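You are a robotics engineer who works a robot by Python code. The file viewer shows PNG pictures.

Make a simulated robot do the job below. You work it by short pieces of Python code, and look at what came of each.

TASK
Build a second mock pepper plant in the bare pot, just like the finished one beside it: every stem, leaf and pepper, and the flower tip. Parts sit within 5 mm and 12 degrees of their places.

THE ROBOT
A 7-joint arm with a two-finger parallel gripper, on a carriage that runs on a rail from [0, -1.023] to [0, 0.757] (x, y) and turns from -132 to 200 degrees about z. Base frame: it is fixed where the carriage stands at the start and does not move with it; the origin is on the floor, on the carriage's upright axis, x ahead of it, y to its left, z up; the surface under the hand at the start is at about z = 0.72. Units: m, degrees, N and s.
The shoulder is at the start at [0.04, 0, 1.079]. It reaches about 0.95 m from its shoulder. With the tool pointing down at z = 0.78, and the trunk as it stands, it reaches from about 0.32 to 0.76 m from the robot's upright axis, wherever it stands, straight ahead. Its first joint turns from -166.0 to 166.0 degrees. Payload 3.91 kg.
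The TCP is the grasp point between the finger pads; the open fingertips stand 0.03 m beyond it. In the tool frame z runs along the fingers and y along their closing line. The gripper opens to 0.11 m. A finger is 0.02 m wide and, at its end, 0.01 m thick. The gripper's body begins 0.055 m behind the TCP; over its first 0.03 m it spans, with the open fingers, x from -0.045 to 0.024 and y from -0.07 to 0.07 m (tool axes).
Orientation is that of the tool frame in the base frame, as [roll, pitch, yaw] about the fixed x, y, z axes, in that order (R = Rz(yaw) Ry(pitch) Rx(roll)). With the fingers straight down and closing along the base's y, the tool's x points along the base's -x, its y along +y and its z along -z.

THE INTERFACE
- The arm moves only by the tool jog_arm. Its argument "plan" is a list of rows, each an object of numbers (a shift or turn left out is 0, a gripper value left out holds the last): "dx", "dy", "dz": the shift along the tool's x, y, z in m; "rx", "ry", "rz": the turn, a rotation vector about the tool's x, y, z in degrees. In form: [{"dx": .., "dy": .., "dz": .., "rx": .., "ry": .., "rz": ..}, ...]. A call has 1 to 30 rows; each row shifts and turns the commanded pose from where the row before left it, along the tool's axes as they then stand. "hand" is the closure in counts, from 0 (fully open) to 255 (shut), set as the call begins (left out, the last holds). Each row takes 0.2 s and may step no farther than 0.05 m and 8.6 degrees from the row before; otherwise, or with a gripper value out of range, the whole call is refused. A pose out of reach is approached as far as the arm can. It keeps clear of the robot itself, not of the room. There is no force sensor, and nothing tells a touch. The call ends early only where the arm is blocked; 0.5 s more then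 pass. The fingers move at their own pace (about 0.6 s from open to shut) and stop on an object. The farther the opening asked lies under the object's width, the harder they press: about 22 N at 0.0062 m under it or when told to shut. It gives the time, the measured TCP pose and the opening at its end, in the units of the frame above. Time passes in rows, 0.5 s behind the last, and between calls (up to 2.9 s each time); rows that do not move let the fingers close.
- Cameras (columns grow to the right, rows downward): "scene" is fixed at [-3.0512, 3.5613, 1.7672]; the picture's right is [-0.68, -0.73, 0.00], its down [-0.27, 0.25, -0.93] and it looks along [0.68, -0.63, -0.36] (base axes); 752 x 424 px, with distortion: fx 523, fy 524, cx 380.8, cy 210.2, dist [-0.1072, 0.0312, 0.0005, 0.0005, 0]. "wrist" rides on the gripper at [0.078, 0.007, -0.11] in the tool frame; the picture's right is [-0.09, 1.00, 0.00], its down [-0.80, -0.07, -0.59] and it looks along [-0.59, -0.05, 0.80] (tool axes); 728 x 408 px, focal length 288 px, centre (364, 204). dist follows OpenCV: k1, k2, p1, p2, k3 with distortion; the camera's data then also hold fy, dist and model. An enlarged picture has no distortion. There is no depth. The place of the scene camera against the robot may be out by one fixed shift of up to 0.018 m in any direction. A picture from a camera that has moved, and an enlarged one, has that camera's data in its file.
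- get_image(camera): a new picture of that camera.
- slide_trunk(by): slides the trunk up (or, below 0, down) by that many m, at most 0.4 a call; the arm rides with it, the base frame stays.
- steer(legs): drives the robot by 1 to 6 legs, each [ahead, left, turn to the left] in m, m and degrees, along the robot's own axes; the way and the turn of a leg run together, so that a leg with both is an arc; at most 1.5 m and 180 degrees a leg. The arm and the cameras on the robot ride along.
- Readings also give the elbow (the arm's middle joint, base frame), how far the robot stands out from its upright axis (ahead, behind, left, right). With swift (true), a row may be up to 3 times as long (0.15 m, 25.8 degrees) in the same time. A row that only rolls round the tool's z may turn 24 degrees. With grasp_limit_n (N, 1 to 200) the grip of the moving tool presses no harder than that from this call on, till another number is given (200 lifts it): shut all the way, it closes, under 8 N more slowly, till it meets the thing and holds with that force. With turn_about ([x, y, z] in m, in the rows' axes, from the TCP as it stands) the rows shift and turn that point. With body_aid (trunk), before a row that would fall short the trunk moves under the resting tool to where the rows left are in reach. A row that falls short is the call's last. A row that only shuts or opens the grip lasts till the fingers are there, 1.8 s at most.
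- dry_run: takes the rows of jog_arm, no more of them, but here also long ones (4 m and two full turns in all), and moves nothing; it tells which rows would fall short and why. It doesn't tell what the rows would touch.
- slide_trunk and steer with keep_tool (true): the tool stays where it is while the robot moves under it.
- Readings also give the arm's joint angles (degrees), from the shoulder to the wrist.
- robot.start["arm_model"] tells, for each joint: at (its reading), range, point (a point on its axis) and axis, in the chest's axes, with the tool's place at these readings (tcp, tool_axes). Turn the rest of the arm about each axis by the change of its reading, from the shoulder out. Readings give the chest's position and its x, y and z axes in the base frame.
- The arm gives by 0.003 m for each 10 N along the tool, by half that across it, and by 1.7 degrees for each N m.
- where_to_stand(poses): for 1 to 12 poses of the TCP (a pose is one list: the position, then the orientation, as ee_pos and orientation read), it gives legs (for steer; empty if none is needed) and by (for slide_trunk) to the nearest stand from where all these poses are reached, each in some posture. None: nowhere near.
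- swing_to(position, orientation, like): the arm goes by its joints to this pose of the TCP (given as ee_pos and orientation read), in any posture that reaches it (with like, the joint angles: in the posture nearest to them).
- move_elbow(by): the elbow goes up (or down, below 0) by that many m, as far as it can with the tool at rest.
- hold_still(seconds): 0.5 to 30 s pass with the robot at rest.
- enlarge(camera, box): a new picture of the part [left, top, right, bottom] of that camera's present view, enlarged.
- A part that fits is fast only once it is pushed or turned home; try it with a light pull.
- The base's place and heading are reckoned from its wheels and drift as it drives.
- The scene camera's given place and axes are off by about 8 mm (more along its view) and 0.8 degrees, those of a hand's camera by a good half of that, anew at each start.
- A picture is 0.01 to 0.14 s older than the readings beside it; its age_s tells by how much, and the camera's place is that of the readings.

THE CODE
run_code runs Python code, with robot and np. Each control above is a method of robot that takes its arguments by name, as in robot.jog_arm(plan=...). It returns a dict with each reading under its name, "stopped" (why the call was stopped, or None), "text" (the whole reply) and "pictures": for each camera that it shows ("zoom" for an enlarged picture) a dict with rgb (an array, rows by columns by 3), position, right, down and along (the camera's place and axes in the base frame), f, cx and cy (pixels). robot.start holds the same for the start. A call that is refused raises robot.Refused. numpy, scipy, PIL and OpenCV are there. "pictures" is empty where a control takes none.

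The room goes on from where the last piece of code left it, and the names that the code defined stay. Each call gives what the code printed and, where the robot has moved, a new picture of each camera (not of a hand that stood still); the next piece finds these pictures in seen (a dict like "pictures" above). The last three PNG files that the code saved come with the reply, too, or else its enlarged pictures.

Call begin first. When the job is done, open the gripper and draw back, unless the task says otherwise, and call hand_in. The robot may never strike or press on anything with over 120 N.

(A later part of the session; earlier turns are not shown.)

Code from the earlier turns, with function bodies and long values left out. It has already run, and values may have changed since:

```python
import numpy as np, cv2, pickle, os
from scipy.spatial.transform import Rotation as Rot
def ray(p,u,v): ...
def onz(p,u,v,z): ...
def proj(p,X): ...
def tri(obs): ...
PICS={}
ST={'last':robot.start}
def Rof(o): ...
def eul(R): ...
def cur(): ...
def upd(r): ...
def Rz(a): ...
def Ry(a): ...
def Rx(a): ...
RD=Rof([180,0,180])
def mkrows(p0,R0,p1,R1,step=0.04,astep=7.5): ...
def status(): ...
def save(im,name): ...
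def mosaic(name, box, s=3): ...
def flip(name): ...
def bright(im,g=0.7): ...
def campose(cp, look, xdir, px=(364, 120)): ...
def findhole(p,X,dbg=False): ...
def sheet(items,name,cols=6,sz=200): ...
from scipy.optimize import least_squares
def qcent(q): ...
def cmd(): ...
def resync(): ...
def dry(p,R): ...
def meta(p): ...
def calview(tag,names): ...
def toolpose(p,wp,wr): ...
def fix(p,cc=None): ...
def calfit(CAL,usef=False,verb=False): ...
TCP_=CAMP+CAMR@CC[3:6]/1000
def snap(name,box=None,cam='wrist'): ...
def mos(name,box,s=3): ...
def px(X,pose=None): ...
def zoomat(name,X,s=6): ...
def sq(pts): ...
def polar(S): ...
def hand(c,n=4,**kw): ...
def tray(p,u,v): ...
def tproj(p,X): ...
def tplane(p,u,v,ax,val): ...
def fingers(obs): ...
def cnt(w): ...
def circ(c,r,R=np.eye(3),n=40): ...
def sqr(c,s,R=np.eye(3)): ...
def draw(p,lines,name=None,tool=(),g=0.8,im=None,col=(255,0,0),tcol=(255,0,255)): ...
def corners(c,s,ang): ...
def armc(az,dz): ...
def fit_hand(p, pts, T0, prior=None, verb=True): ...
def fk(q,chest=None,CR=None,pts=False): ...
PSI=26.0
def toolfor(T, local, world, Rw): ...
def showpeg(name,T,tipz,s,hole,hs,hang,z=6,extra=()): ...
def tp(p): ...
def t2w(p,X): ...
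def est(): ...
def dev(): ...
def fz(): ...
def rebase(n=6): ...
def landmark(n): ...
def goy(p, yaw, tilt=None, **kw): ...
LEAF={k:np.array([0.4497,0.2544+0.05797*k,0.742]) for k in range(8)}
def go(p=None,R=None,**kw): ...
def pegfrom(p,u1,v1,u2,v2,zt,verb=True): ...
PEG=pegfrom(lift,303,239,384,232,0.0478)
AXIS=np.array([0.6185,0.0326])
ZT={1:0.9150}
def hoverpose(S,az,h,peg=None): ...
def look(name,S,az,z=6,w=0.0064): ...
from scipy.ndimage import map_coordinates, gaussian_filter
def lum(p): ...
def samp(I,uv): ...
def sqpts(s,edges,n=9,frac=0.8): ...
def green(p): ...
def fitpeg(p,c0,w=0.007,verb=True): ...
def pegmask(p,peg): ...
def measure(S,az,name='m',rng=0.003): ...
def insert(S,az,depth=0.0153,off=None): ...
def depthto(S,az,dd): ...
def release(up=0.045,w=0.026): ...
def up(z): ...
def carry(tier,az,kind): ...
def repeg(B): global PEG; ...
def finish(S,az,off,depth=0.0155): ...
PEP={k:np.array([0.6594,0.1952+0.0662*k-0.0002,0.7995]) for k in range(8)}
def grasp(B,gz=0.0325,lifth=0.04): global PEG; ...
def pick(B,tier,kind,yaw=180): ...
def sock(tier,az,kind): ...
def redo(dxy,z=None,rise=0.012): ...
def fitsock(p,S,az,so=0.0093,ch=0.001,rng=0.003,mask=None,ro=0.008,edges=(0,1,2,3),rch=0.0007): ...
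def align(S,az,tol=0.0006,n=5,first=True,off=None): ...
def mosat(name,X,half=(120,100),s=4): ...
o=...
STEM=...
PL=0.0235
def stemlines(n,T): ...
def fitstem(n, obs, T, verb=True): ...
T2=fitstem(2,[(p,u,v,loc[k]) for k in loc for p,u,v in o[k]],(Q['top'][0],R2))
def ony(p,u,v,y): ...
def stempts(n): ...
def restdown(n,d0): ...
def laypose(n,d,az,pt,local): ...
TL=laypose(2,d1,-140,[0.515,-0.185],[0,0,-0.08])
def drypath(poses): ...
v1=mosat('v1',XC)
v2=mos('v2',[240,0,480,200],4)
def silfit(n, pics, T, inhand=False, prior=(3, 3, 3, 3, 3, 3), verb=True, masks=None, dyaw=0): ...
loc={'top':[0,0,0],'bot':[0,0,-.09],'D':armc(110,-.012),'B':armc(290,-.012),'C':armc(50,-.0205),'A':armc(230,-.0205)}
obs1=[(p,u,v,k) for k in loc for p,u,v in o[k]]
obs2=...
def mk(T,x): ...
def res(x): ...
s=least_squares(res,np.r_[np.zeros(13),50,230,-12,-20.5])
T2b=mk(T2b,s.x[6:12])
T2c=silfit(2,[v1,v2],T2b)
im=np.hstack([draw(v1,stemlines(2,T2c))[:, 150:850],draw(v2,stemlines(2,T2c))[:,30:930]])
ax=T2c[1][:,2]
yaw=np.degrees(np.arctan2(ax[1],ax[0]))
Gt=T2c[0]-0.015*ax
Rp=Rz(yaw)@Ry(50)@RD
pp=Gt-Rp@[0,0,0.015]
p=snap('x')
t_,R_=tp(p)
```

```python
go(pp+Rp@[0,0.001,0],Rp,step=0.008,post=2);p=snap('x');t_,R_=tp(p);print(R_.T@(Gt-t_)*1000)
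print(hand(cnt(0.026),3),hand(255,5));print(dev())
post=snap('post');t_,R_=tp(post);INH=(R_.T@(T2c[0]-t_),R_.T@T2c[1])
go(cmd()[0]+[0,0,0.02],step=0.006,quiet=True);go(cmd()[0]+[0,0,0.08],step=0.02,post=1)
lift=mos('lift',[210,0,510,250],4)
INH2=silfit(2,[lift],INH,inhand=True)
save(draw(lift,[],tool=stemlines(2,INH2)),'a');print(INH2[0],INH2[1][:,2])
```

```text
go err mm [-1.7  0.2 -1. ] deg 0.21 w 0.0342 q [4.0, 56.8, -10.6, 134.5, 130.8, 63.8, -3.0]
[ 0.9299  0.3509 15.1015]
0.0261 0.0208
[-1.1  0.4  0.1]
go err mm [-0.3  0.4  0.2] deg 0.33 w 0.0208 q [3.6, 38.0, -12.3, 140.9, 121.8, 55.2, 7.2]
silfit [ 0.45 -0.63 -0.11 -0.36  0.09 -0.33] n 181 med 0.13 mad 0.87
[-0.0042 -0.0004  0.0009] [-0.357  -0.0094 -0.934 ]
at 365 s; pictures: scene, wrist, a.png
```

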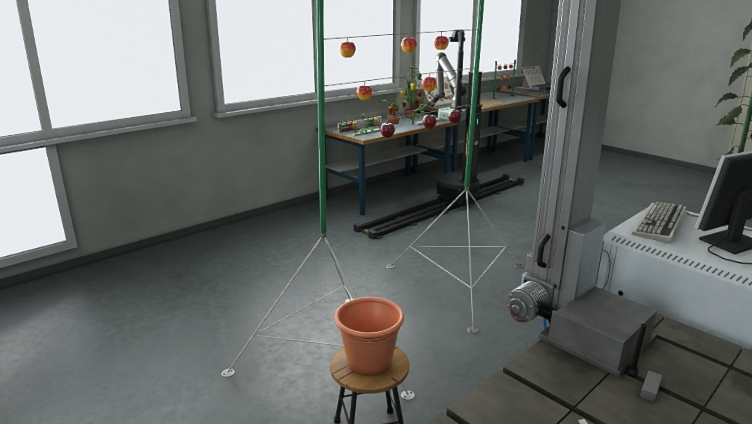

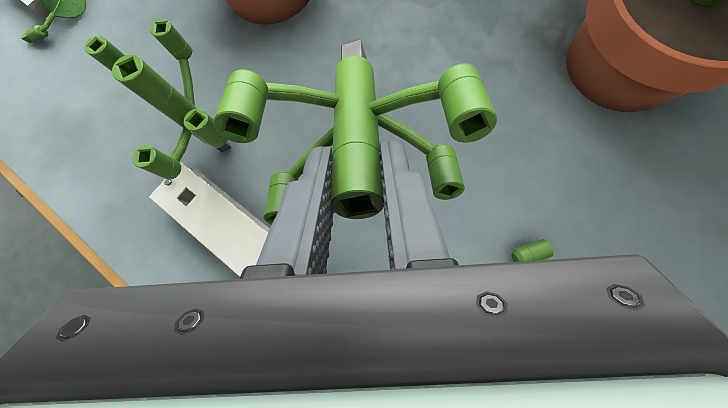

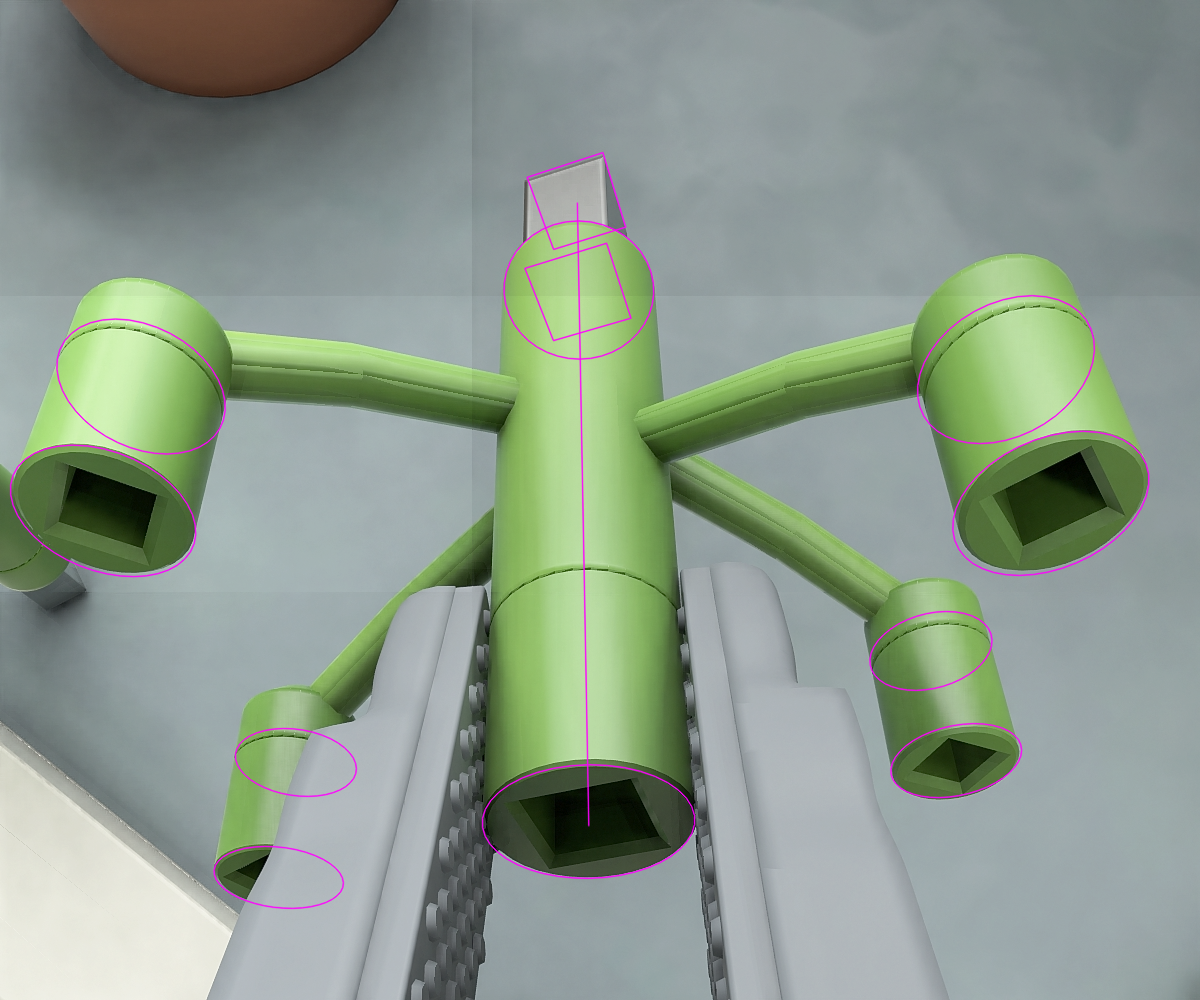

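```python
INH=INH2
TOP1=np.r_[AXIS,0.9147]
pI,RI=toolfor(INH,[0,0,-0.09-PL],TOP1+[0,0,0.03],Rz(PSI));print(pI,eul(RI))
path=[([0.44,-0.23,0.97],Rp),([0.43,-0.22,1.04],Rz(-120)@Ry(10)@RD),([0.43,-0.19,1.08],Rz(-50)@Ry(-10)@RD),([0.46,-0.12,1.11],RI),(np.r_[pI[:2],1.11],RI)]
d=drypath(path+[(pI,RI)]);print(d)
if d.startswith('every'):
    for p,R in path: go(p,R)
    go(pI,RI,step=0.012,post=2)
    ST['yaw']=13
    a=zoomat('a',TOP1+[0,0,0.008],6)
    Sm,am,sc=fitsock(a,TOP1,26,0.0145,0.001,ro=0.012,rng=0.004);print((Sm-TOP1)*1000,am,sc)
    draw(a,[sqr(Sm,0.0145,Rz(am))],'a',tool=stemlines(2,INH)[:4])
```

```text
[0.6143 0.032  1.0575] [-179.4224   20.918  -166.0469]
12
every row is in reach
go err mm [-1.1  1.  -1.1] deg 0.33 w 0.0208 q [3.6, 16.9, -13.0, 145.7, 107.6, 45.6, 24.0]
go err mm [-0.8  0.3 -0.8] deg 0.13 w 0.0208 q [-14.7, 6.4, -15.1, 125.5, 14.9, 44.4, 109.5]
go err mm [-1.   1.4  1.3] deg 0.14 w 0.0208 q [-20.8, 3.5, -7.0, 121.2, -11.1, 51.5, 70.5]
go err mm [ 0.5  0.5 -0.3] deg 0.45 w 0.0208 q [-21.3, 0.6, -2.8, 121.0, -3.1, 37.4, 6.6]
go err mm [-0.6  1.1  0. ] deg 0.31 w 0.0208 q [-28.2, 29.5, -0.1, 80.8, -7.1, 49.6, 18.0]
go err mm [-1.2  0.  -0.9] deg 0.31 w 0.0208 q [-29.8, 32.0, -2.5, 85.6, -6.0, 42.2, 17.9]
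[ 0.7745 -0.0203  0.    ] 25.980256109815752 0.826256706914368
at 375 s; pictures: scene, wrist, a.png
```

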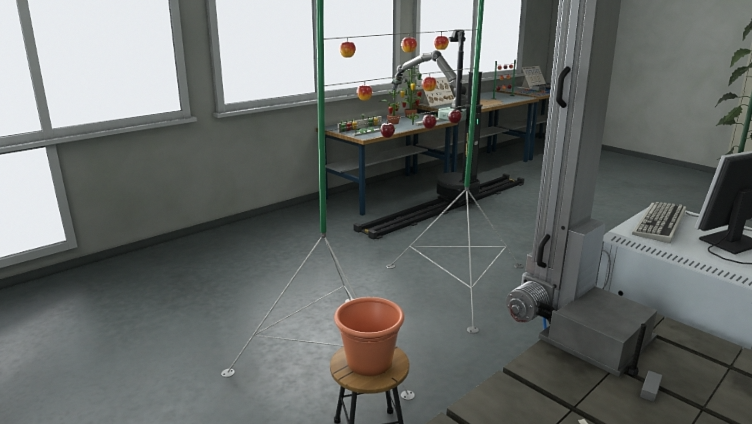

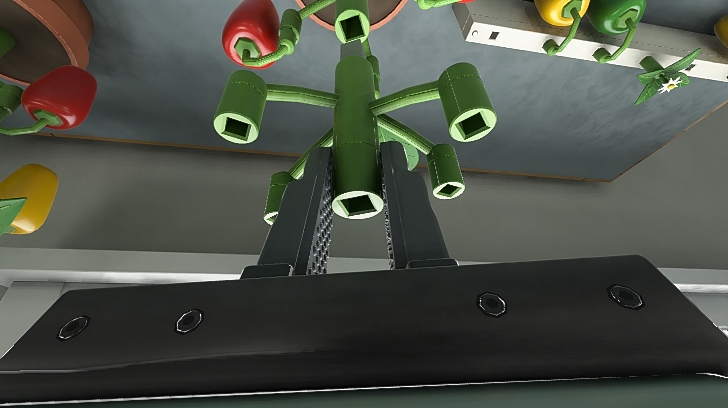

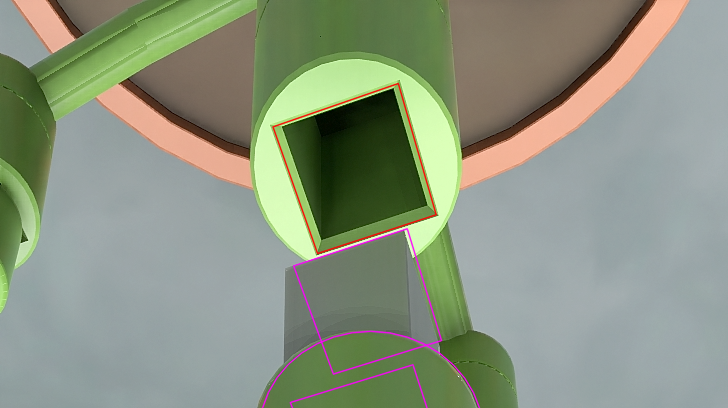

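```python
def tipof(T): return T[0]+T[1]@[0,0,-0.09-PL]
def stemmask(p,n,T):
    L=stemlines(n,T);m=np.ones(p['rgb'].shape[:2],np.uint8)
    for A in (np.vstack([L[2],L[3]]),np.vstack([L[0],L[1]])): cv2.fillConvexPoly(m,cv2.convexHull(tproj(p,A).astype(np.int32)),0)
    m=cv2.erode(m,np.ones((7,7),np.uint8))
    return lambda uv: map_coordinates(m,[uv[...,1],uv[...,0]],order=0,mode='nearest')
def smeasure(n,S,so,ro,rng=0.002,az=26):
    p=zoomat('m',S+[0,0,0.003],6)
    Sm,am,sc=fitsock(p,S,az,so,0.001,ro=ro,rng=rng,mask=stemmask(p,n,INH))
    off=Sm-t2w(p,tipof(INH));print('sock-pred',((Sm-S)*1000).round(2)[:2],'az',round(am,1),'score',round(sc,2),'sock-peg',(off*1000).round(2))
    return Sm,off,draw(p,[sqr(Sm,so,Rz(am))],tool=stemlines(n,INH)[1:3])[20:390,190:540]
def salign(n,S,so,ro,tol=0.0006,az=26):
    S,off,im=smeasure(n,S,so,ro,0.004,az);ims=[im]
    z=cmd()[0][2]+off[2]+0.003
    go(np.r_[cmd()[0][:2]+off[:2]*0.8,z],step=0.006,post=1,quiet=True)
    for i in range(5):
        S,off,im=smeasure(n,S,so,ro,az=az);ims.append(im)
        if np.abs(Rz(-az)@off)[:2].max()<tol or i==4: break
        redo(off[:2]*0.55,z)
    save(np.hstack(ims[-4:]),'al');return S,off
INH=(INH[0]+[0,-0.0002,0],Rx(0.12)@INH[1]);print(tipof(INH)-tipof(INH2))
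S,off=salign(2,Sm,0.0145,0.012)
```

```text
[ 0.     -0.0004  0.    ]
sock-pred [-0. -0.] az 26.0 score 0.77 sock-peg [  1.68  -0.36 -29.76]
sock-pred [0.13 0.25] az 26.2 score 0.49 sock-peg [ 0.6  -0.36 -2.59]
at 377 s; pictures: scene, wrist, al.png
```

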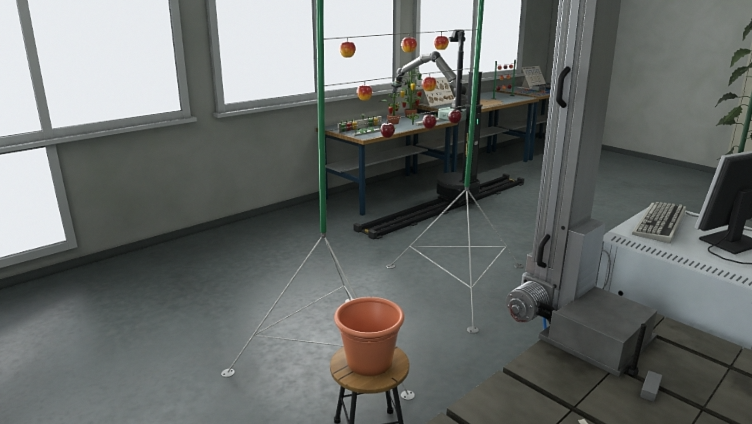

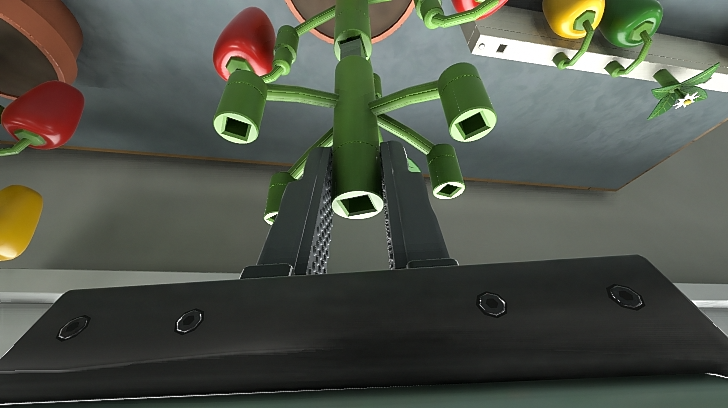

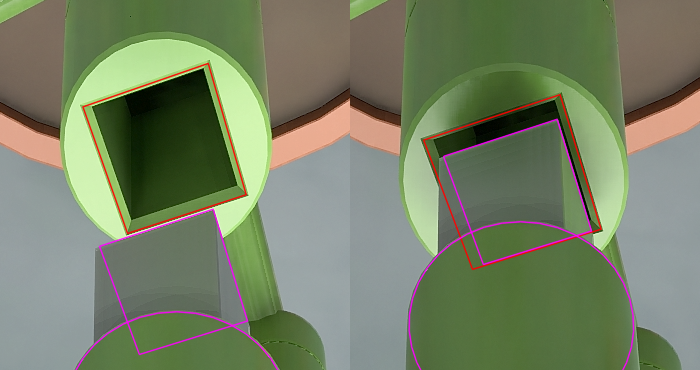

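```python
def sinsert(S,steps=(0.003,0.007,0.012,0.018,0.0235,0.026),full=PL):
    for dd in steps:
        R=cmd()[1];go(np.r_[cmd()[0][:2],S[2]-dd-(R@tipof(INH))[2]],step=0.0025,quiet=True,post=1)
        d=dev();print('cmd depth',round(dd*1000,1),'real',round((S[2]-(est()+cur()[1]@tipof(INH))[2])*1000,1),'dev',d,Rot.from_matrix(cur()[1]@R.T).as_rotvec(degrees=True).round(1))
        if d[2]>2.6 and dd<full-0.001: print('JAM');return False
    return True
ok=sinsert(S)
a=mos('seat',[210,0,510,250],3);save(draw(a,[],tool=stemlines(2,INH)),'a')
```

```text
cmd depth 3.0 real 3.7 dev [-1.   0.5 -0.3] [ 0.3 -0.   0.1]
cmd depth 7.0 real 6.3 dev [-0.9 -0.2  1.1] [ 0.3 -0.   0.1]
cmd depth 12.0 real 11.5 dev [-0.7  0.1  0.9] [ 0.3 -0.   0.1]
cmd depth 18.0 real 17.9 dev [ 0.1 -0.2  0.5] [ 0.3 -0.   0.1]
cmd depth 23.5 real 22.5 dev [-1.6  0.9  1.4] [ 0.3 -0.   0.1]
go err mm [-2.9  0.5  3.1] deg 0.41 w 0.0208 q [-29.9, 35.5, -2.8, 88.7, -6.3, 35.5, 18.7]
cmd depth 26.0 real 22.5 dev [-1.8  0.2  3.9] [ 0.4 -0.1 -0.1]
at 382 s; pictures: scene, wrist, a.png
```

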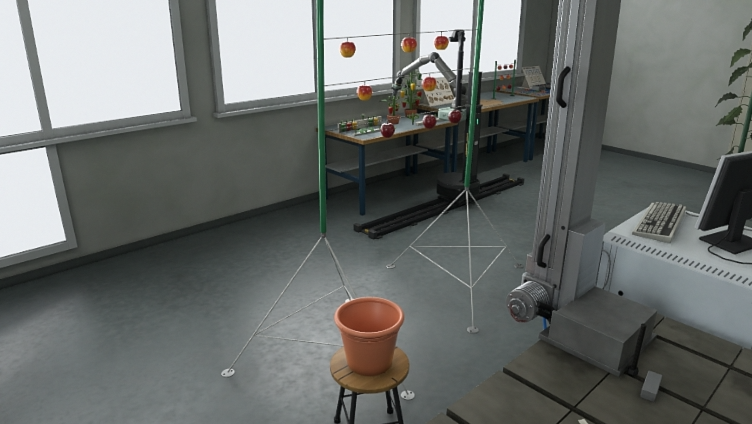

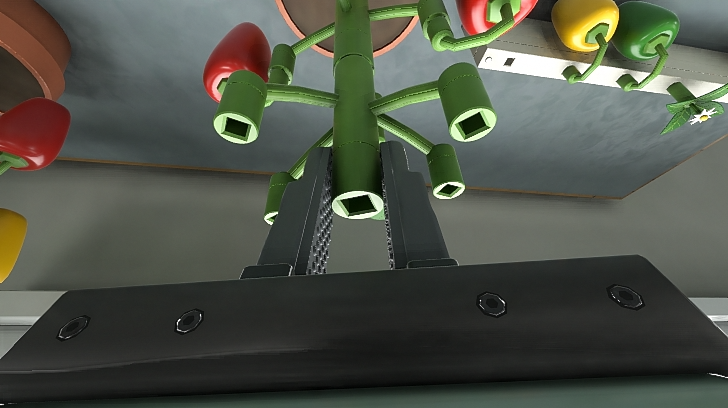

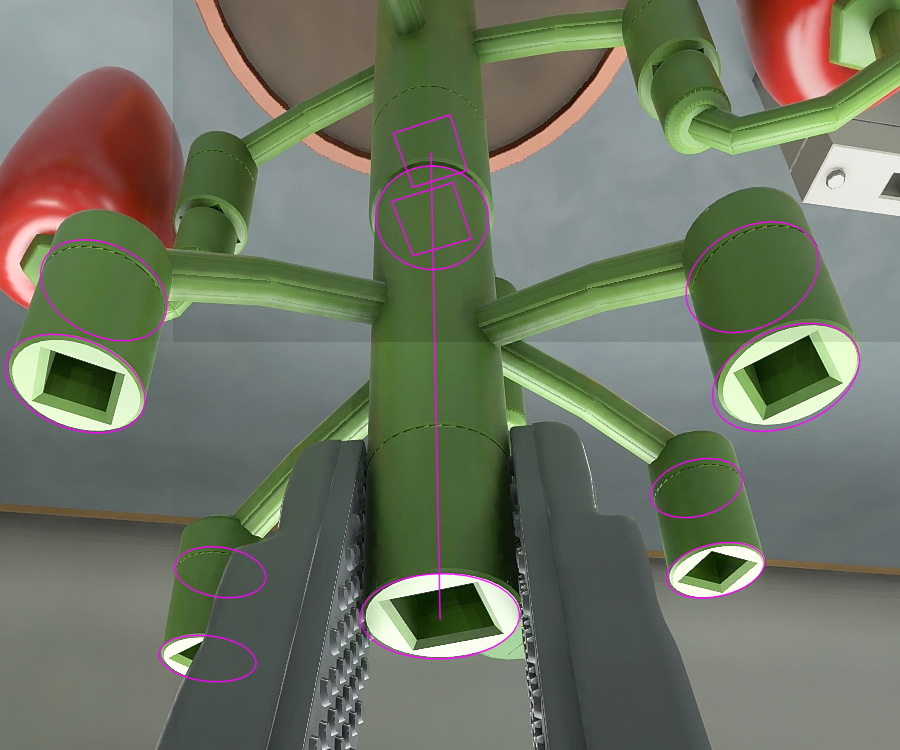

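```python
go(cmd()[0]+[0,0,0.0028],quiet=True);hand(cnt(0.034),5)
go(cmd()[0]+[0,0,0.05],step=0.01,quiet=True);hand(0,1)
go([0.56,0.02,1.12],Rz(10)@RD,post=2)
a=mos('t2top',[200,0,520,250],3)
ZT[2]=1.0052
T=silfit(2,[a],(np.r_[AXIS,ZT[2]],Rz(26)),prior=(3,3,0.3,1,1,3));print(T[0],eul(T[1]))
draw(a,stemlines(2,T),'a')
go([0.42,-0.10,1.15],Rz(0)@RD,quiet=True)
r=upd(robot.steer(legs=[[0,0.53,0]]));print(r['robot x, y, heading'],r['stopped'])
rebase()
ST['yaw']=0
```

```text
go err mm [-0.4 -0.3  0.5] deg 0.3 w 0.1102 q [-27.7, 31.4, 0.0, 73.9, 0.0, 74.8, 17.7]
silfit [-0.3   0.59 -0.03 -1.26  9.76 -0.48] n 114 med 0.47 mad 1.14
[0.6233 0.0338 1.0047] [ 3.1384  9.3356 25.7799]
[-0.0015, 0.2734, 0.2] None
rebased [0.42   0.4278 1.1501] [ 179.8      -0.3333 -179.8   ] [0.1166 0.2063 0.216 ]
at 397 s; pictures: scene, wrist, a.png
```

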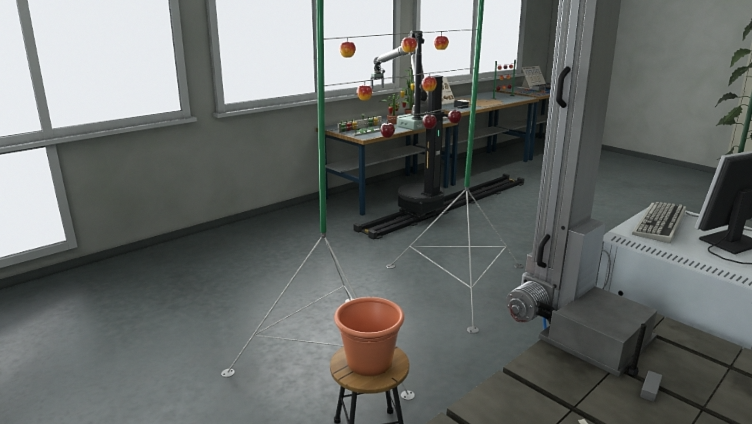

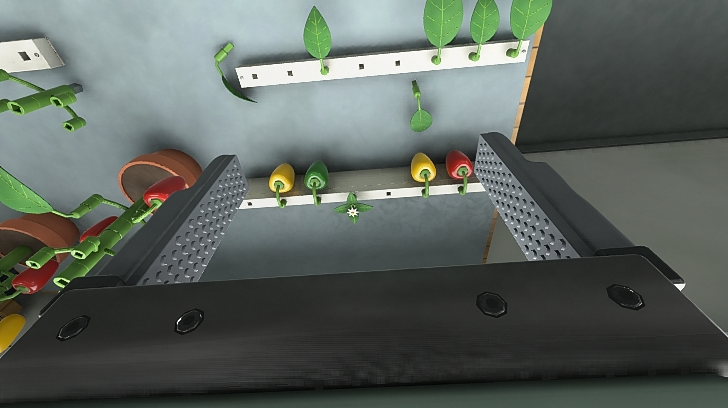

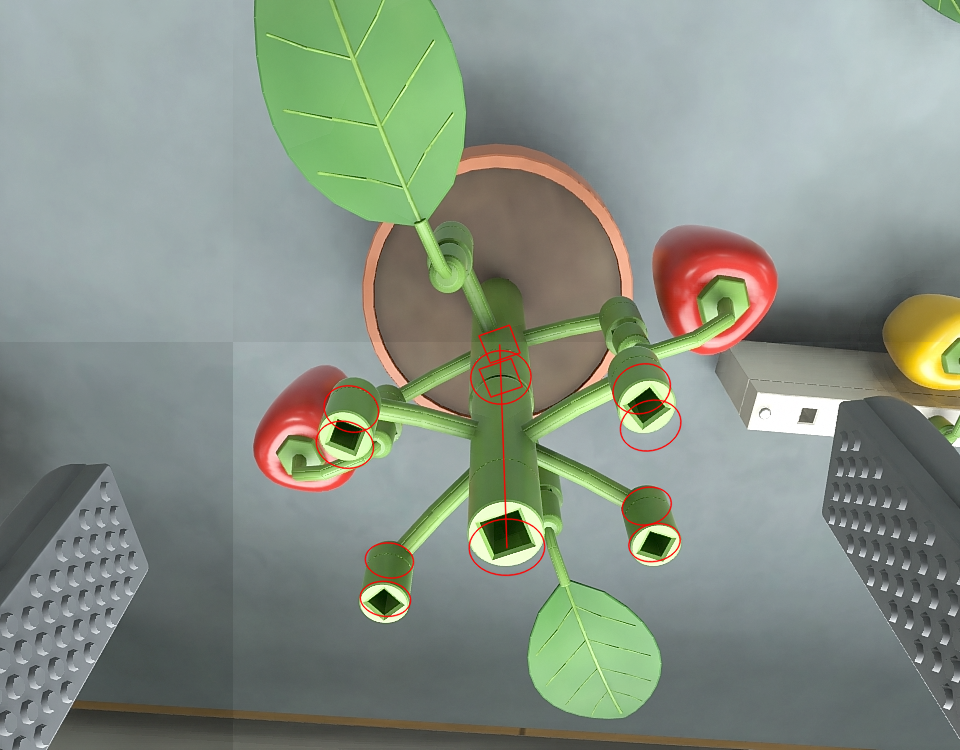

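```python
a=PICS['t2top'];c=onz(a,506,535,ZT[2]);print(c)
for (u,v),z in(((646,409),-.012),((345,436),-.0205),((385,603),-.012),((654,545),-.0205)):
    d=onz(a,u,v,ZT[2]+z)-c;print(np.hypot(*d[:2]).round(4),np.degrees(np.arctan2(d[1],d[0])).round(1))
go([0.44,0.42,0.95],Ry(10)@RD,post=2)
s0=landmark('L0');s4=landmark('L4')
def pick(B,tier,kind,yaw=180):
    zs=ZT[tier]+0.13
    if cmd()[0][1]<0.25: up(zs)
    hand(cnt(0.028),1)
    goy([0.50,0.36,max(cmd()[0][2],0.95)],min(max(ST['yaw'],60),yaw),quiet=True)
    goy(np.r_[B[:2],0.94],yaw,quiet=True)
    grasp(B)
print(drypath([([0.5,0.36,0.95],Rz(60)@RD),(LEAF[7]+[0,0,.2],Rz(170)@RD),(LEAF[7]+[0,0,.033],Rz(180)@RD),(PEP[6]+[0,0,.2],Rz(180)@RD),(PEP[6]+[0,0,.033],Rz(180)@RD),(PEP[7]+[0,0,.033],Rz(180)@RD)]))
```

```text
[0.6187 0.0331 1.0052]
0.0494 135.6
0.05 -109.1
0.0491 -44.3
0.0492 75.8
go err mm [ 0.5 -1.8  0.3] deg 0.41 w 0.1102 q [-20.3, 26.0, -2.2, 114.2, 5.2, 49.5, 15.0]
L0 shift mm [-1.2 -0.7  0. ]
L4 shift mm [-0.7 -1.   0. ]
16
every row is in reach
at 399 s; pictures: scene, wrist, 720_zoom.png, 721_zoom.png
```

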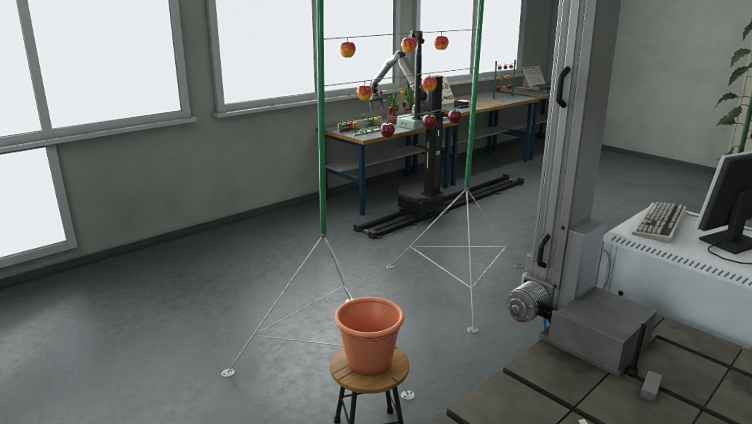

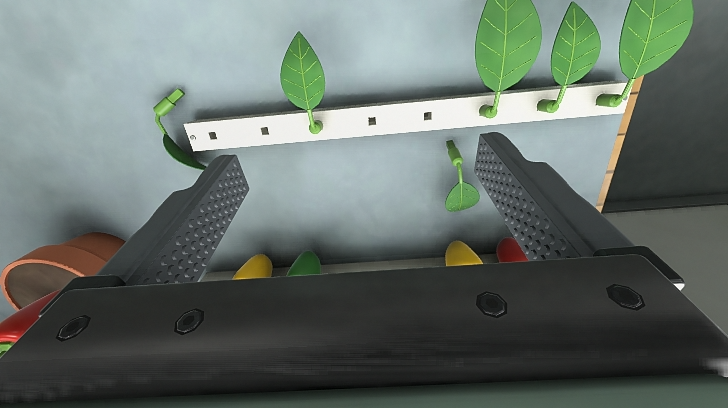

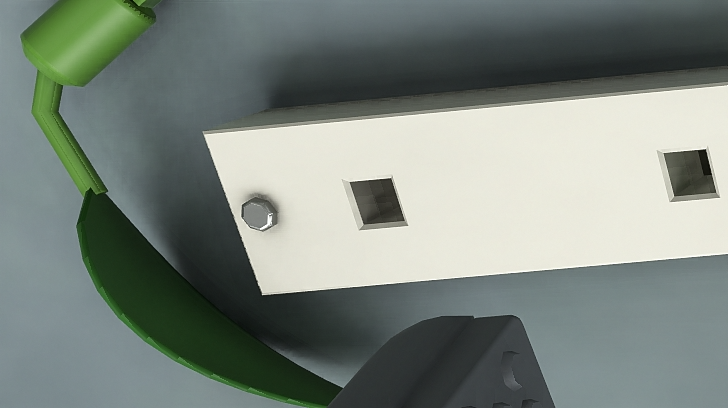

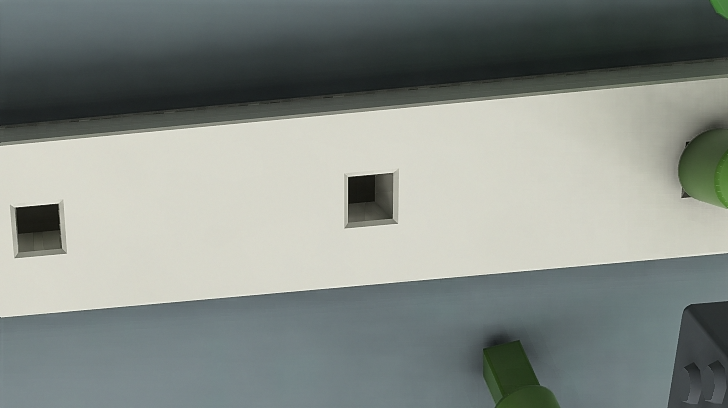

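```python
SH=np.array([-0.0007,-0.0007,0])
def fitplug(p,B,r=0.006,rng=0.003):
    Gr=green(p);v=p['position']-B;a0=np.arctan2(v[1],v[0]);da=np.arccos(r/np.hypot(v[0],v[1]))
    Ns=np.array([[np.cos(a0+s*da),np.sin(a0+s*da),0] for s in(-1,1) for z in range(10)]);Ps=Ns*r+np.array([[0,0,0.002+0.0012*z] for s in(-1,1) for z in range(10)])
    an=a0+np.radians(np.linspace(-30,30,9));Nc=np.c_[np.cos(an),np.sin(an),0*an]
    Pm=np.vstack([Ps,Nc*r+[0,0,0.0012]]);Nm=np.vstack([Ns,Nc]);dl=0.00025
    gr=np.arange(-rng,rng,0.0001);G=np.array([(x,y,0) for x in gr for y in gr]);C=B+G
    sc=np.tanh((samp(Gr,proj(p,C[:,None]+(Pm-Nm*dl)[None]))-samp(Gr,proj(p,C[:,None]+(Pm+Nm*dl)[None])))/0.6).mean(1)
    return C[sc.argmax()],sc.max()
def grasp(B,gz=0.0325,lifth=0.04):
    global PEG
    go(B+[0,0,0.06],step=0.015,post=1,quiet=True)
    a=zoomat('pk0',B+[0,0,0.012],6);Bm,sc=fitplug(a,B);im0=draw(a,[circ(Bm+[0,0,0.0012],0.006),sqr(B,0.0093)])
    e=Bm-tp(a)[0];print('plug-pred',((Bm-B)*1000).round(1),'score',round(sc,2),'plug-tool',(e*1000).round(1))
    if sc<0.4: save(im0,'pk');raise RuntimeError('plug not found')
    tgt=B+[0,0,gz];tgt[:2]+=0.5*(Bm-B)[:2]+0.4*e[:2]
    go(tgt,step=0.01,post=1,quiet=True);print('at grasp',dev())
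    pre=snap('pre',[300,115,421,183])
    hand(cnt(0.016),3);w=hand(255,5);print('w',w)
    post=snap('post',[300,115,421,183])
    go(cmd()[0]+[0,0,0.008],step=0.004,quiet=True);print('lifting',dev())
    go(cmd()[0]+[0,0,lifth-0.008],step=0.008,post=1,quiet=True);print('lifted',dev(),ST['last']['gripper_width'])
    lift=snap('lift',[300,115,421,183]);repeg(B)
    save(np.hstack([x[:,190:540] for x in(im0,bright(pre,.8),bright(post,.8),draw(lift,[],tool=[sqr(PEG,0.007)]))]),'pk')
def carry(tier,az,kind):
    zs=ZT[tier]+(0.15 if kind=='P' else 0.10)
    up(0.99);S=sock(tier,az,kind)
    go([0.52,max(cmd()[0][1],0.33),zs],quiet=True)
    goy([0.50,0.30,zs],az,quiet=True)
    go(np.r_[hoverpose(S,az,0)[:2],zs],quiet=True)
    go(hoverpose(S,az,0.04),step=0.02,quiet=True);status()
    p=snap('chk',[300,115,421,183]);fitpeg(p,PEG)
    return S
pick(LEAF[7]+SH,2,'L')
S=carry(2,-44,'L')
S,off=align(S,-44)
```

```text
plug-pred [0.2 0.4 0. ] score 0.41 plug-tool [ -0.7   0.2 -59.4]
at grasp [ 0.9  0.7 -0.1]
w 0.0108
lifting [ 0.2  0.4 -0. ]
lifted [ 0.2  0.5 -0.2] 0.0108
peg [ 0.52  0.01 47.28] twist 0.2 score 0.72
t 426.4 pos [0.6544, -0.0019, 1.0819] ori [-179.8, 0.1, 135.9] w 0.0108 q [20.5, 49.2, -8.7, 49.3, 6.4, 82.0, 17.1] base [-0.0015, 0.2715, 0.0] stopped None
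peg [ 0.62 -0.02 47.28] twist -0.4 score 0.83
sock-pred [ 0.71 -0.7 ] az -43.6 score 0.62 sock-peg [  1.68  -0.13 -15.5 ]
sock-pred [-0.01  0.7 ] az -43.5 score 0.51 sock-peg [ 0.16  0.34 -3.2 ]
at 429 s; pictures: scene, wrist, pk.png, al.png
```

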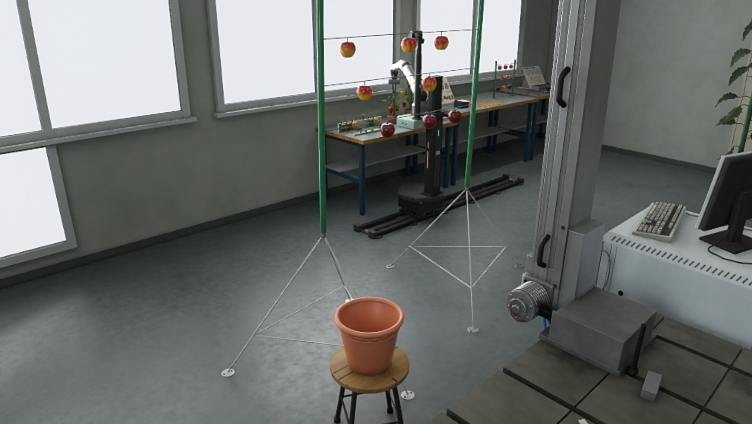

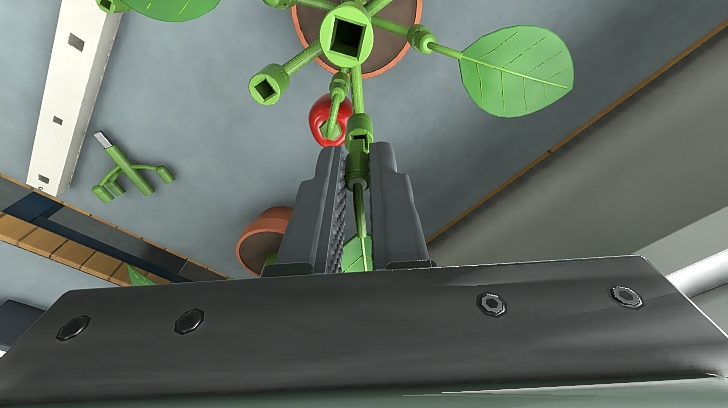

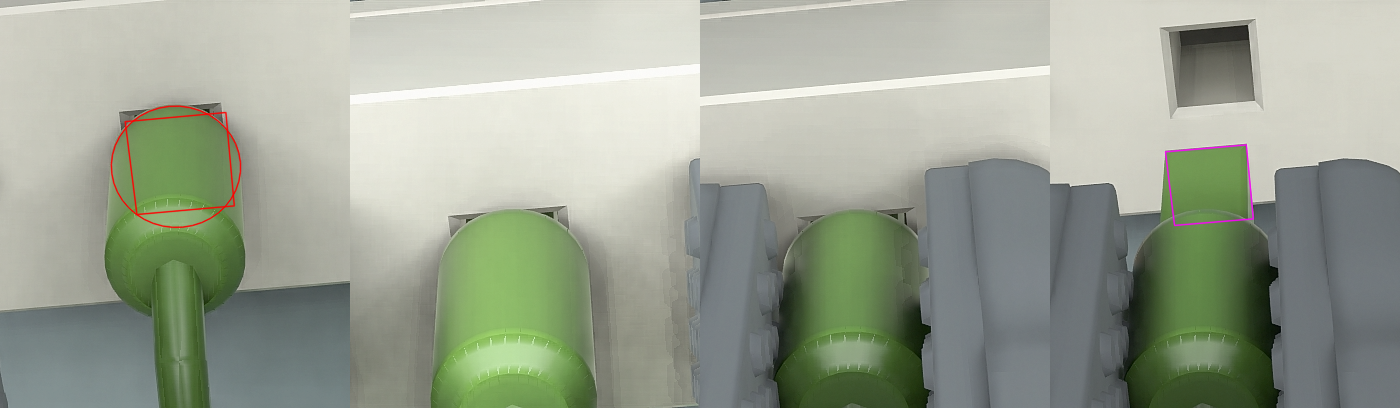

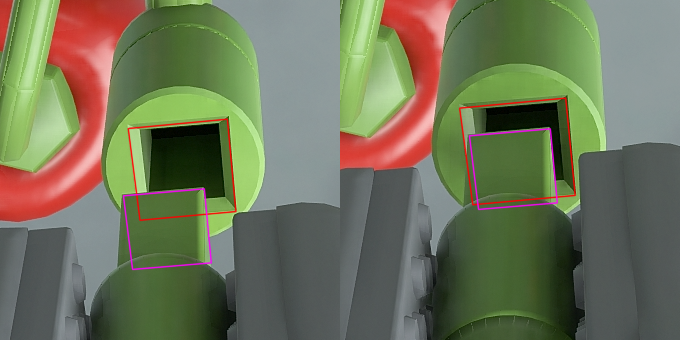

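```python
import inspect
_fp=fitplug
def fitplug(p,B,r=0.0059,rng=0.003):
    c,s=_fp(p,B,r,rng);return c,s+0.15
def insert(S,az,depth=0.0155,off=None):
    for h in (-0.003,-0.007,-0.012,-depth-0.0005,-depth-0.002,-depth-0.0035):
        go(np.r_[cmd()[0][:2],hoverpose(S,az,h)[2]],step=0.0025,quiet=True,post=1)
        d=dev();hh=(est()+cur()[1]@PEG)[2]-S[2]
        print('cmd depth',round(-h*1000,1),'real',round(-hh*1000,1),'dev',d)
        if h==-0.003: d0=min(d[2],1.0)
        if d[2]>2.6 and h>-depth: print('JAM');return False
        if h<-depth and d[2]-d0>1.5: break
    return -hh>depth-0.002
if finish(S,-44,off):
    pick(LEAF[5]+SH,2,'L')
    S=carry(2,136,'L')
    S,off=align(S,136)
```

```text
cmd depth 3.0 real 2.4 dev [-0.4  0.1  1. ]
cmd depth 7.0 real 5.8 dev [0.1 0.2 1.6]
cmd depth 12.0 real 10.9 dev [ 0.3 -0.4  1.5]
cmd depth 16.0 real 13.9 dev [-0.3 -0.   2.5]
cmd depth 17.5 real 15.0 dev [ 0.4 -0.7  2.9]
plug-pred [0.2 0.2 0. ] score 0.54 plug-tool [  0.7   0.4 -58.4]
at grasp [-0.1  0.1  0.5]
w 0.0106
lifting [ 0.3 -0.4 -0.4]
lifted [ 0.  -1.  -0.6] 0.0106
peg [ 0.33 -0.18 47.76] twist 0.2 score 0.73
t 459.4 pos [0.5812, 0.0684, 1.0816] ori [180.0, -0.2, -43.9] w 0.0106 q [37.2, 33.4, 25.0, 80.4, -14.5, 69.2, -146.8] base [-0.0015, 0.2715, 0.0] stopped None
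peg [ 0.42 -0.17 47.76] twist 0.2 score 0.87
sock-pred [0.87 0.4 ] az 136.1 score 0.67 sock-peg [  1.46   0.71 -16.01]
sock-pred [-0.12 -0.64] az 136.7 score 0.51 sock-peg [ 0.27 -0.55 -3.01]
at 462 s; pictures: scene, wrist, fin.png, pk.png, al.png
```

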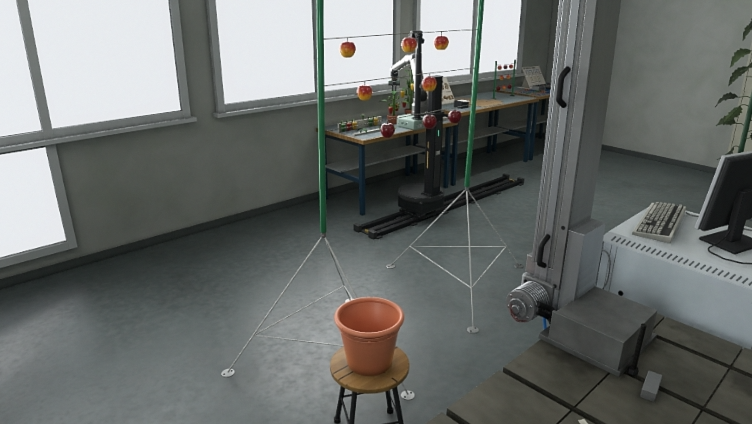

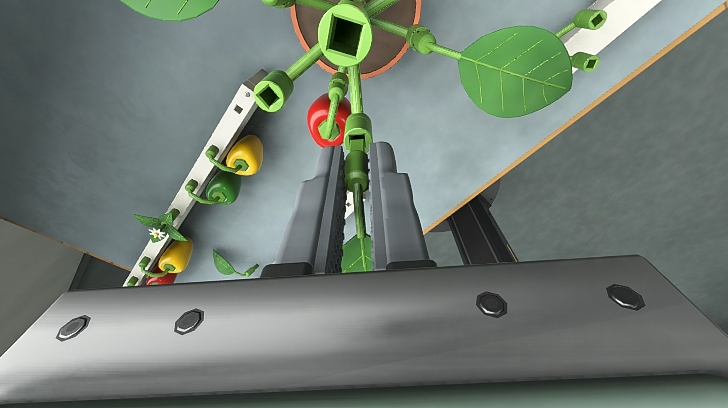

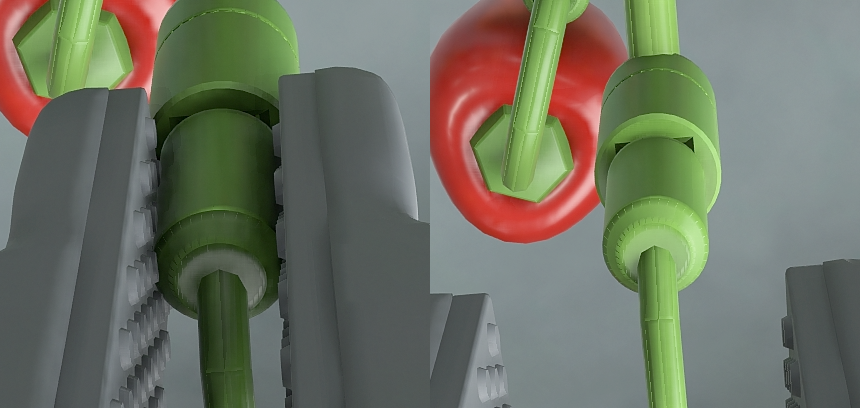

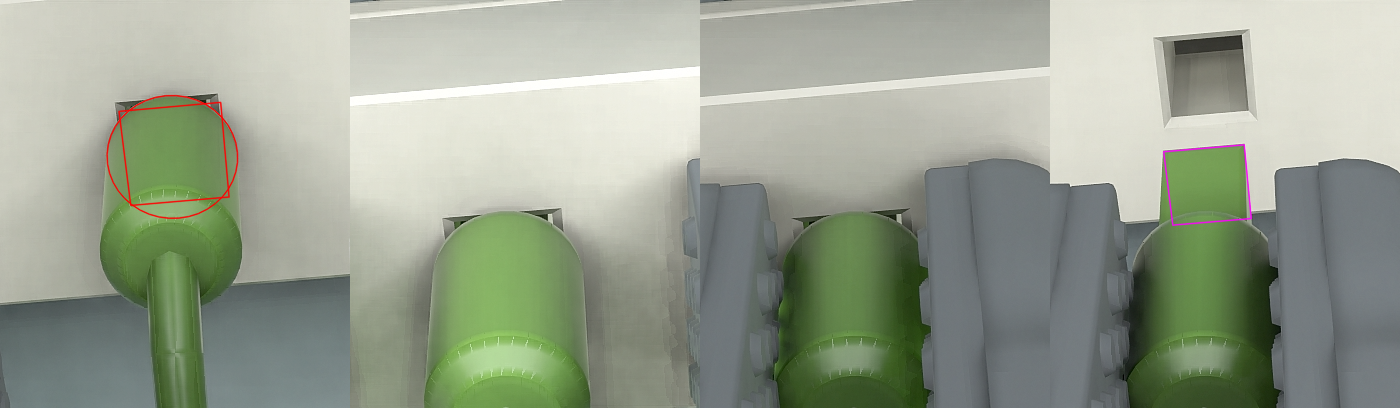

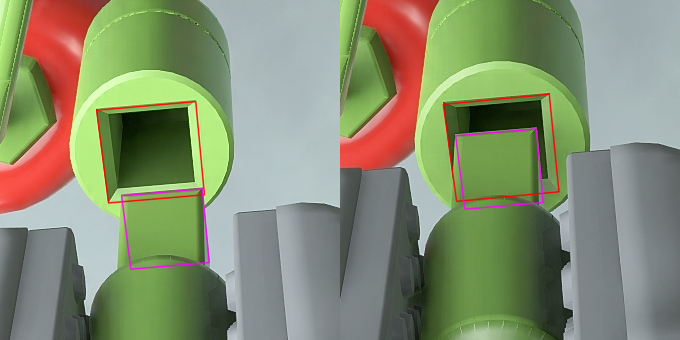

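```python
if finish(S,136,off):
    pick(PEP[6]+SH,2,'P')
    S=carry(2,-109,'P')
    S,off=align(S,-109)
```

```text
cmd depth 3.0 real 3.0 dev [-0.7 -0.4  0.4]
cmd depth 7.0 real 6.9 dev [-0.6  0.2  0.5]
cmd depth 12.0 real 10.6 dev [-0.8  0.2  1.8]
go err mm [-2.1  2.   1.2] deg 0.14 w 0.0106 q [36.9, 36.4, 24.1, 84.7, -15.9, 62.2, -145.5]
cmd depth 16.0 real 14.5 dev [-1.2  0.8  1.9]
go err mm [-2.5  2.1  1.7] deg 0.14 w 0.0106 q [36.9, 36.5, 24.0, 84.7, -16.0, 62.1, -145.5]
cmd depth 17.5 real 15.6 dev [-1.5  0.4  2.3]
go err mm [-2.7  2.1 -0.2] deg 0.14 w 0.0106 q [36.9, 36.4, 24.0, 84.8, -15.9, 62.1, -145.5]
plug-pred [0.6 0.1 0. ] score 0.63 plug-tool [  1.5  -0.3 -59.3]
at grasp [ 0.3 -0.6 -0.6]
w 0.0107
lifting [-0.  -0.6 -0.6]
lifted [-0.2  0.4 -0.6] 0.0107
peg [ 0.23 -0.04 46.91] twist 0.2 score 0.69
t 497.6 pos [0.6002, -0.0154, 1.0711] ori [179.8, 0.0, 71.2] w 0.0107 q [18.1, 41.0, -16.5, 67.1, 11.3, 73.1, 75.0] base [-0.0015, 0.2715, 0.0] stopped None
peg [ 0.35 -0.08 46.91] twist -0.4 score 0.85
sock-pred [ 0.74 -0.59] az -109.1 score 0.62 sock-peg [  2.01  -0.81 -15.25]
sock-pred [-0.03 -0.12] az -109.1 score 0.49 sock-peg [ 0.35  0.48 -2.32]
at 500 s; pictures: scene, wrist, fin.png, pk.png, al.png
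```

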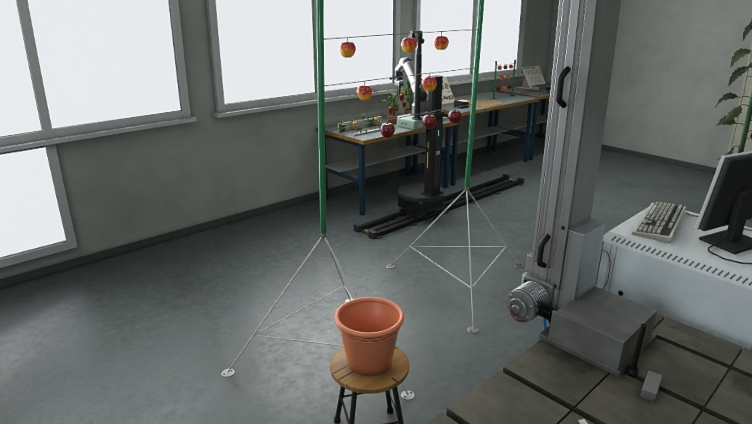

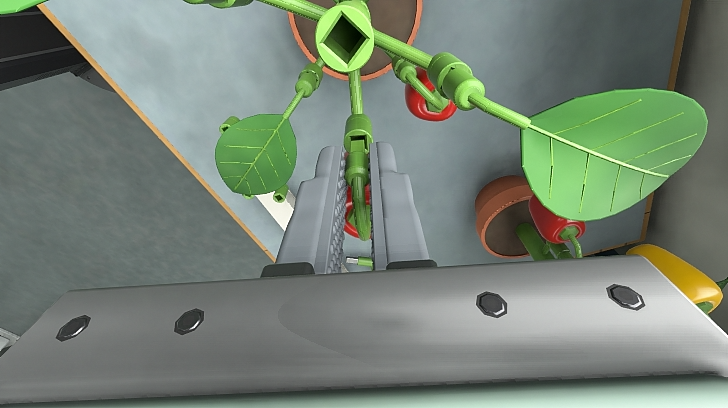

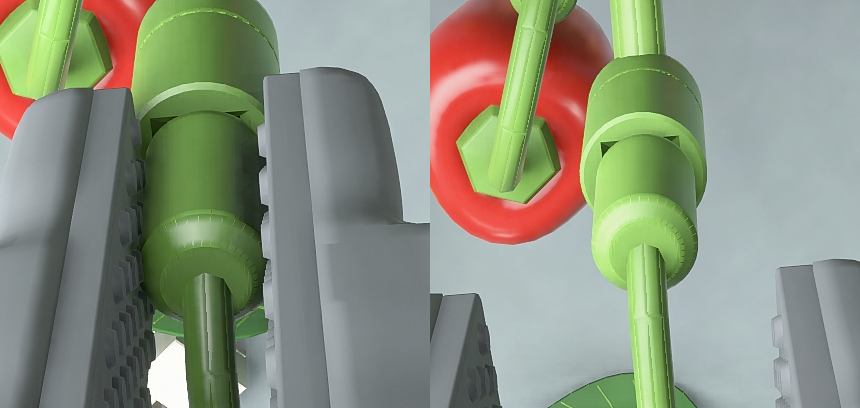

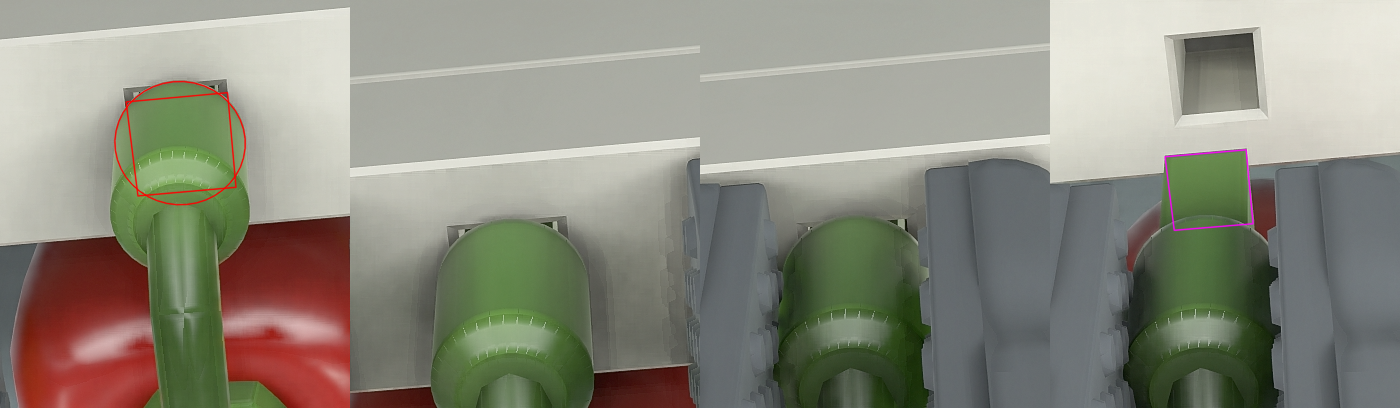

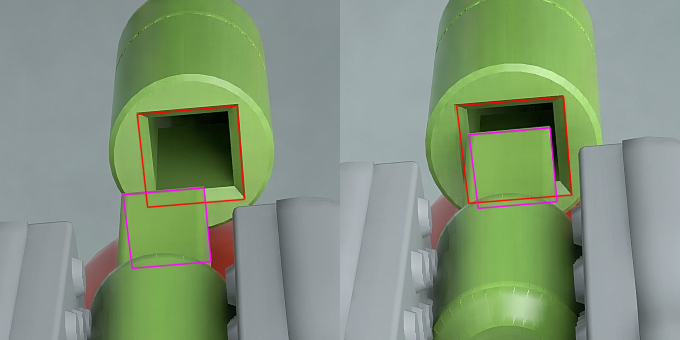

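```python
if finish(S,-109,off):
    pick(PEP[1]+SH*0.5,2,'P')
    print(ST['last']['elbow'])
    S=carry(2,76,'P')
    S,off=align(S,76)
```

```text
cmd depth 3.0 real 1.8 dev [-0.6 -0.3  1.6]
cmd depth 7.0 real 7.6 dev [-1.6  0.7 -0.2]
cmd depth 12.0 real 11.9 dev [-0.5  0.7  0.5]
go err mm [-2.   1.6  1.8] deg 0.17 w 0.0107 q [18.9, 43.6, -14.5, 71.1, 10.8, 66.3, 75.2]
cmd depth 16.0 real 14.8 dev [-1.3  0.9  1.6]
cmd depth 17.5 real 15.8 dev [-1.5 -1.2  2.1]
go err mm [-1.2 -2.   2.9] deg 0.3 w 0.0107 q [19.0, 43.7, -14.5, 71.1, 10.7, 66.1, 75.2]
cmd depth 19.0 real 16.1 dev [-1.1 -1.7  3.3]
plug-pred [-0.2  0.5  0. ] score 0.56 plug-tool [  0.3  -0.1 -59.3]
at grasp [-0.4  0.2 -1.4]
w 0.0111
lifting [-0.2  0.7 -0.9]
lifted [-0.3  0.7 -0. ] 0.0111
peg [ 1.14 -0.28 46.49] twist 0.3 score 0.69
[0.3607, 0.1702, 1.2594]
t 534.5 pos [0.6287, 0.0835, 1.0714] ori [179.8, -0.1, -104.2] w 0.0111 q [31.3, 40.1, 23.0, 70.1, -15.3, 72.8, -84.3] base [-0.0015, 0.2715, 0.0] stopped None
peg [ 1.19 -0.24 46.49] twist 0.6 score 0.82
sock-pred [ 0.62 -0.81] az 75.8 score 0.62 sock-peg [  1.55  -0.62 -14.65]
sock-pred [-0.42 -0.13] az 78.5 score 0.46 sock-peg [ 0.19 -0.52 -2.44]
at 537 s; pictures: scene, wrist, fin.png, pk.png, al.png
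```

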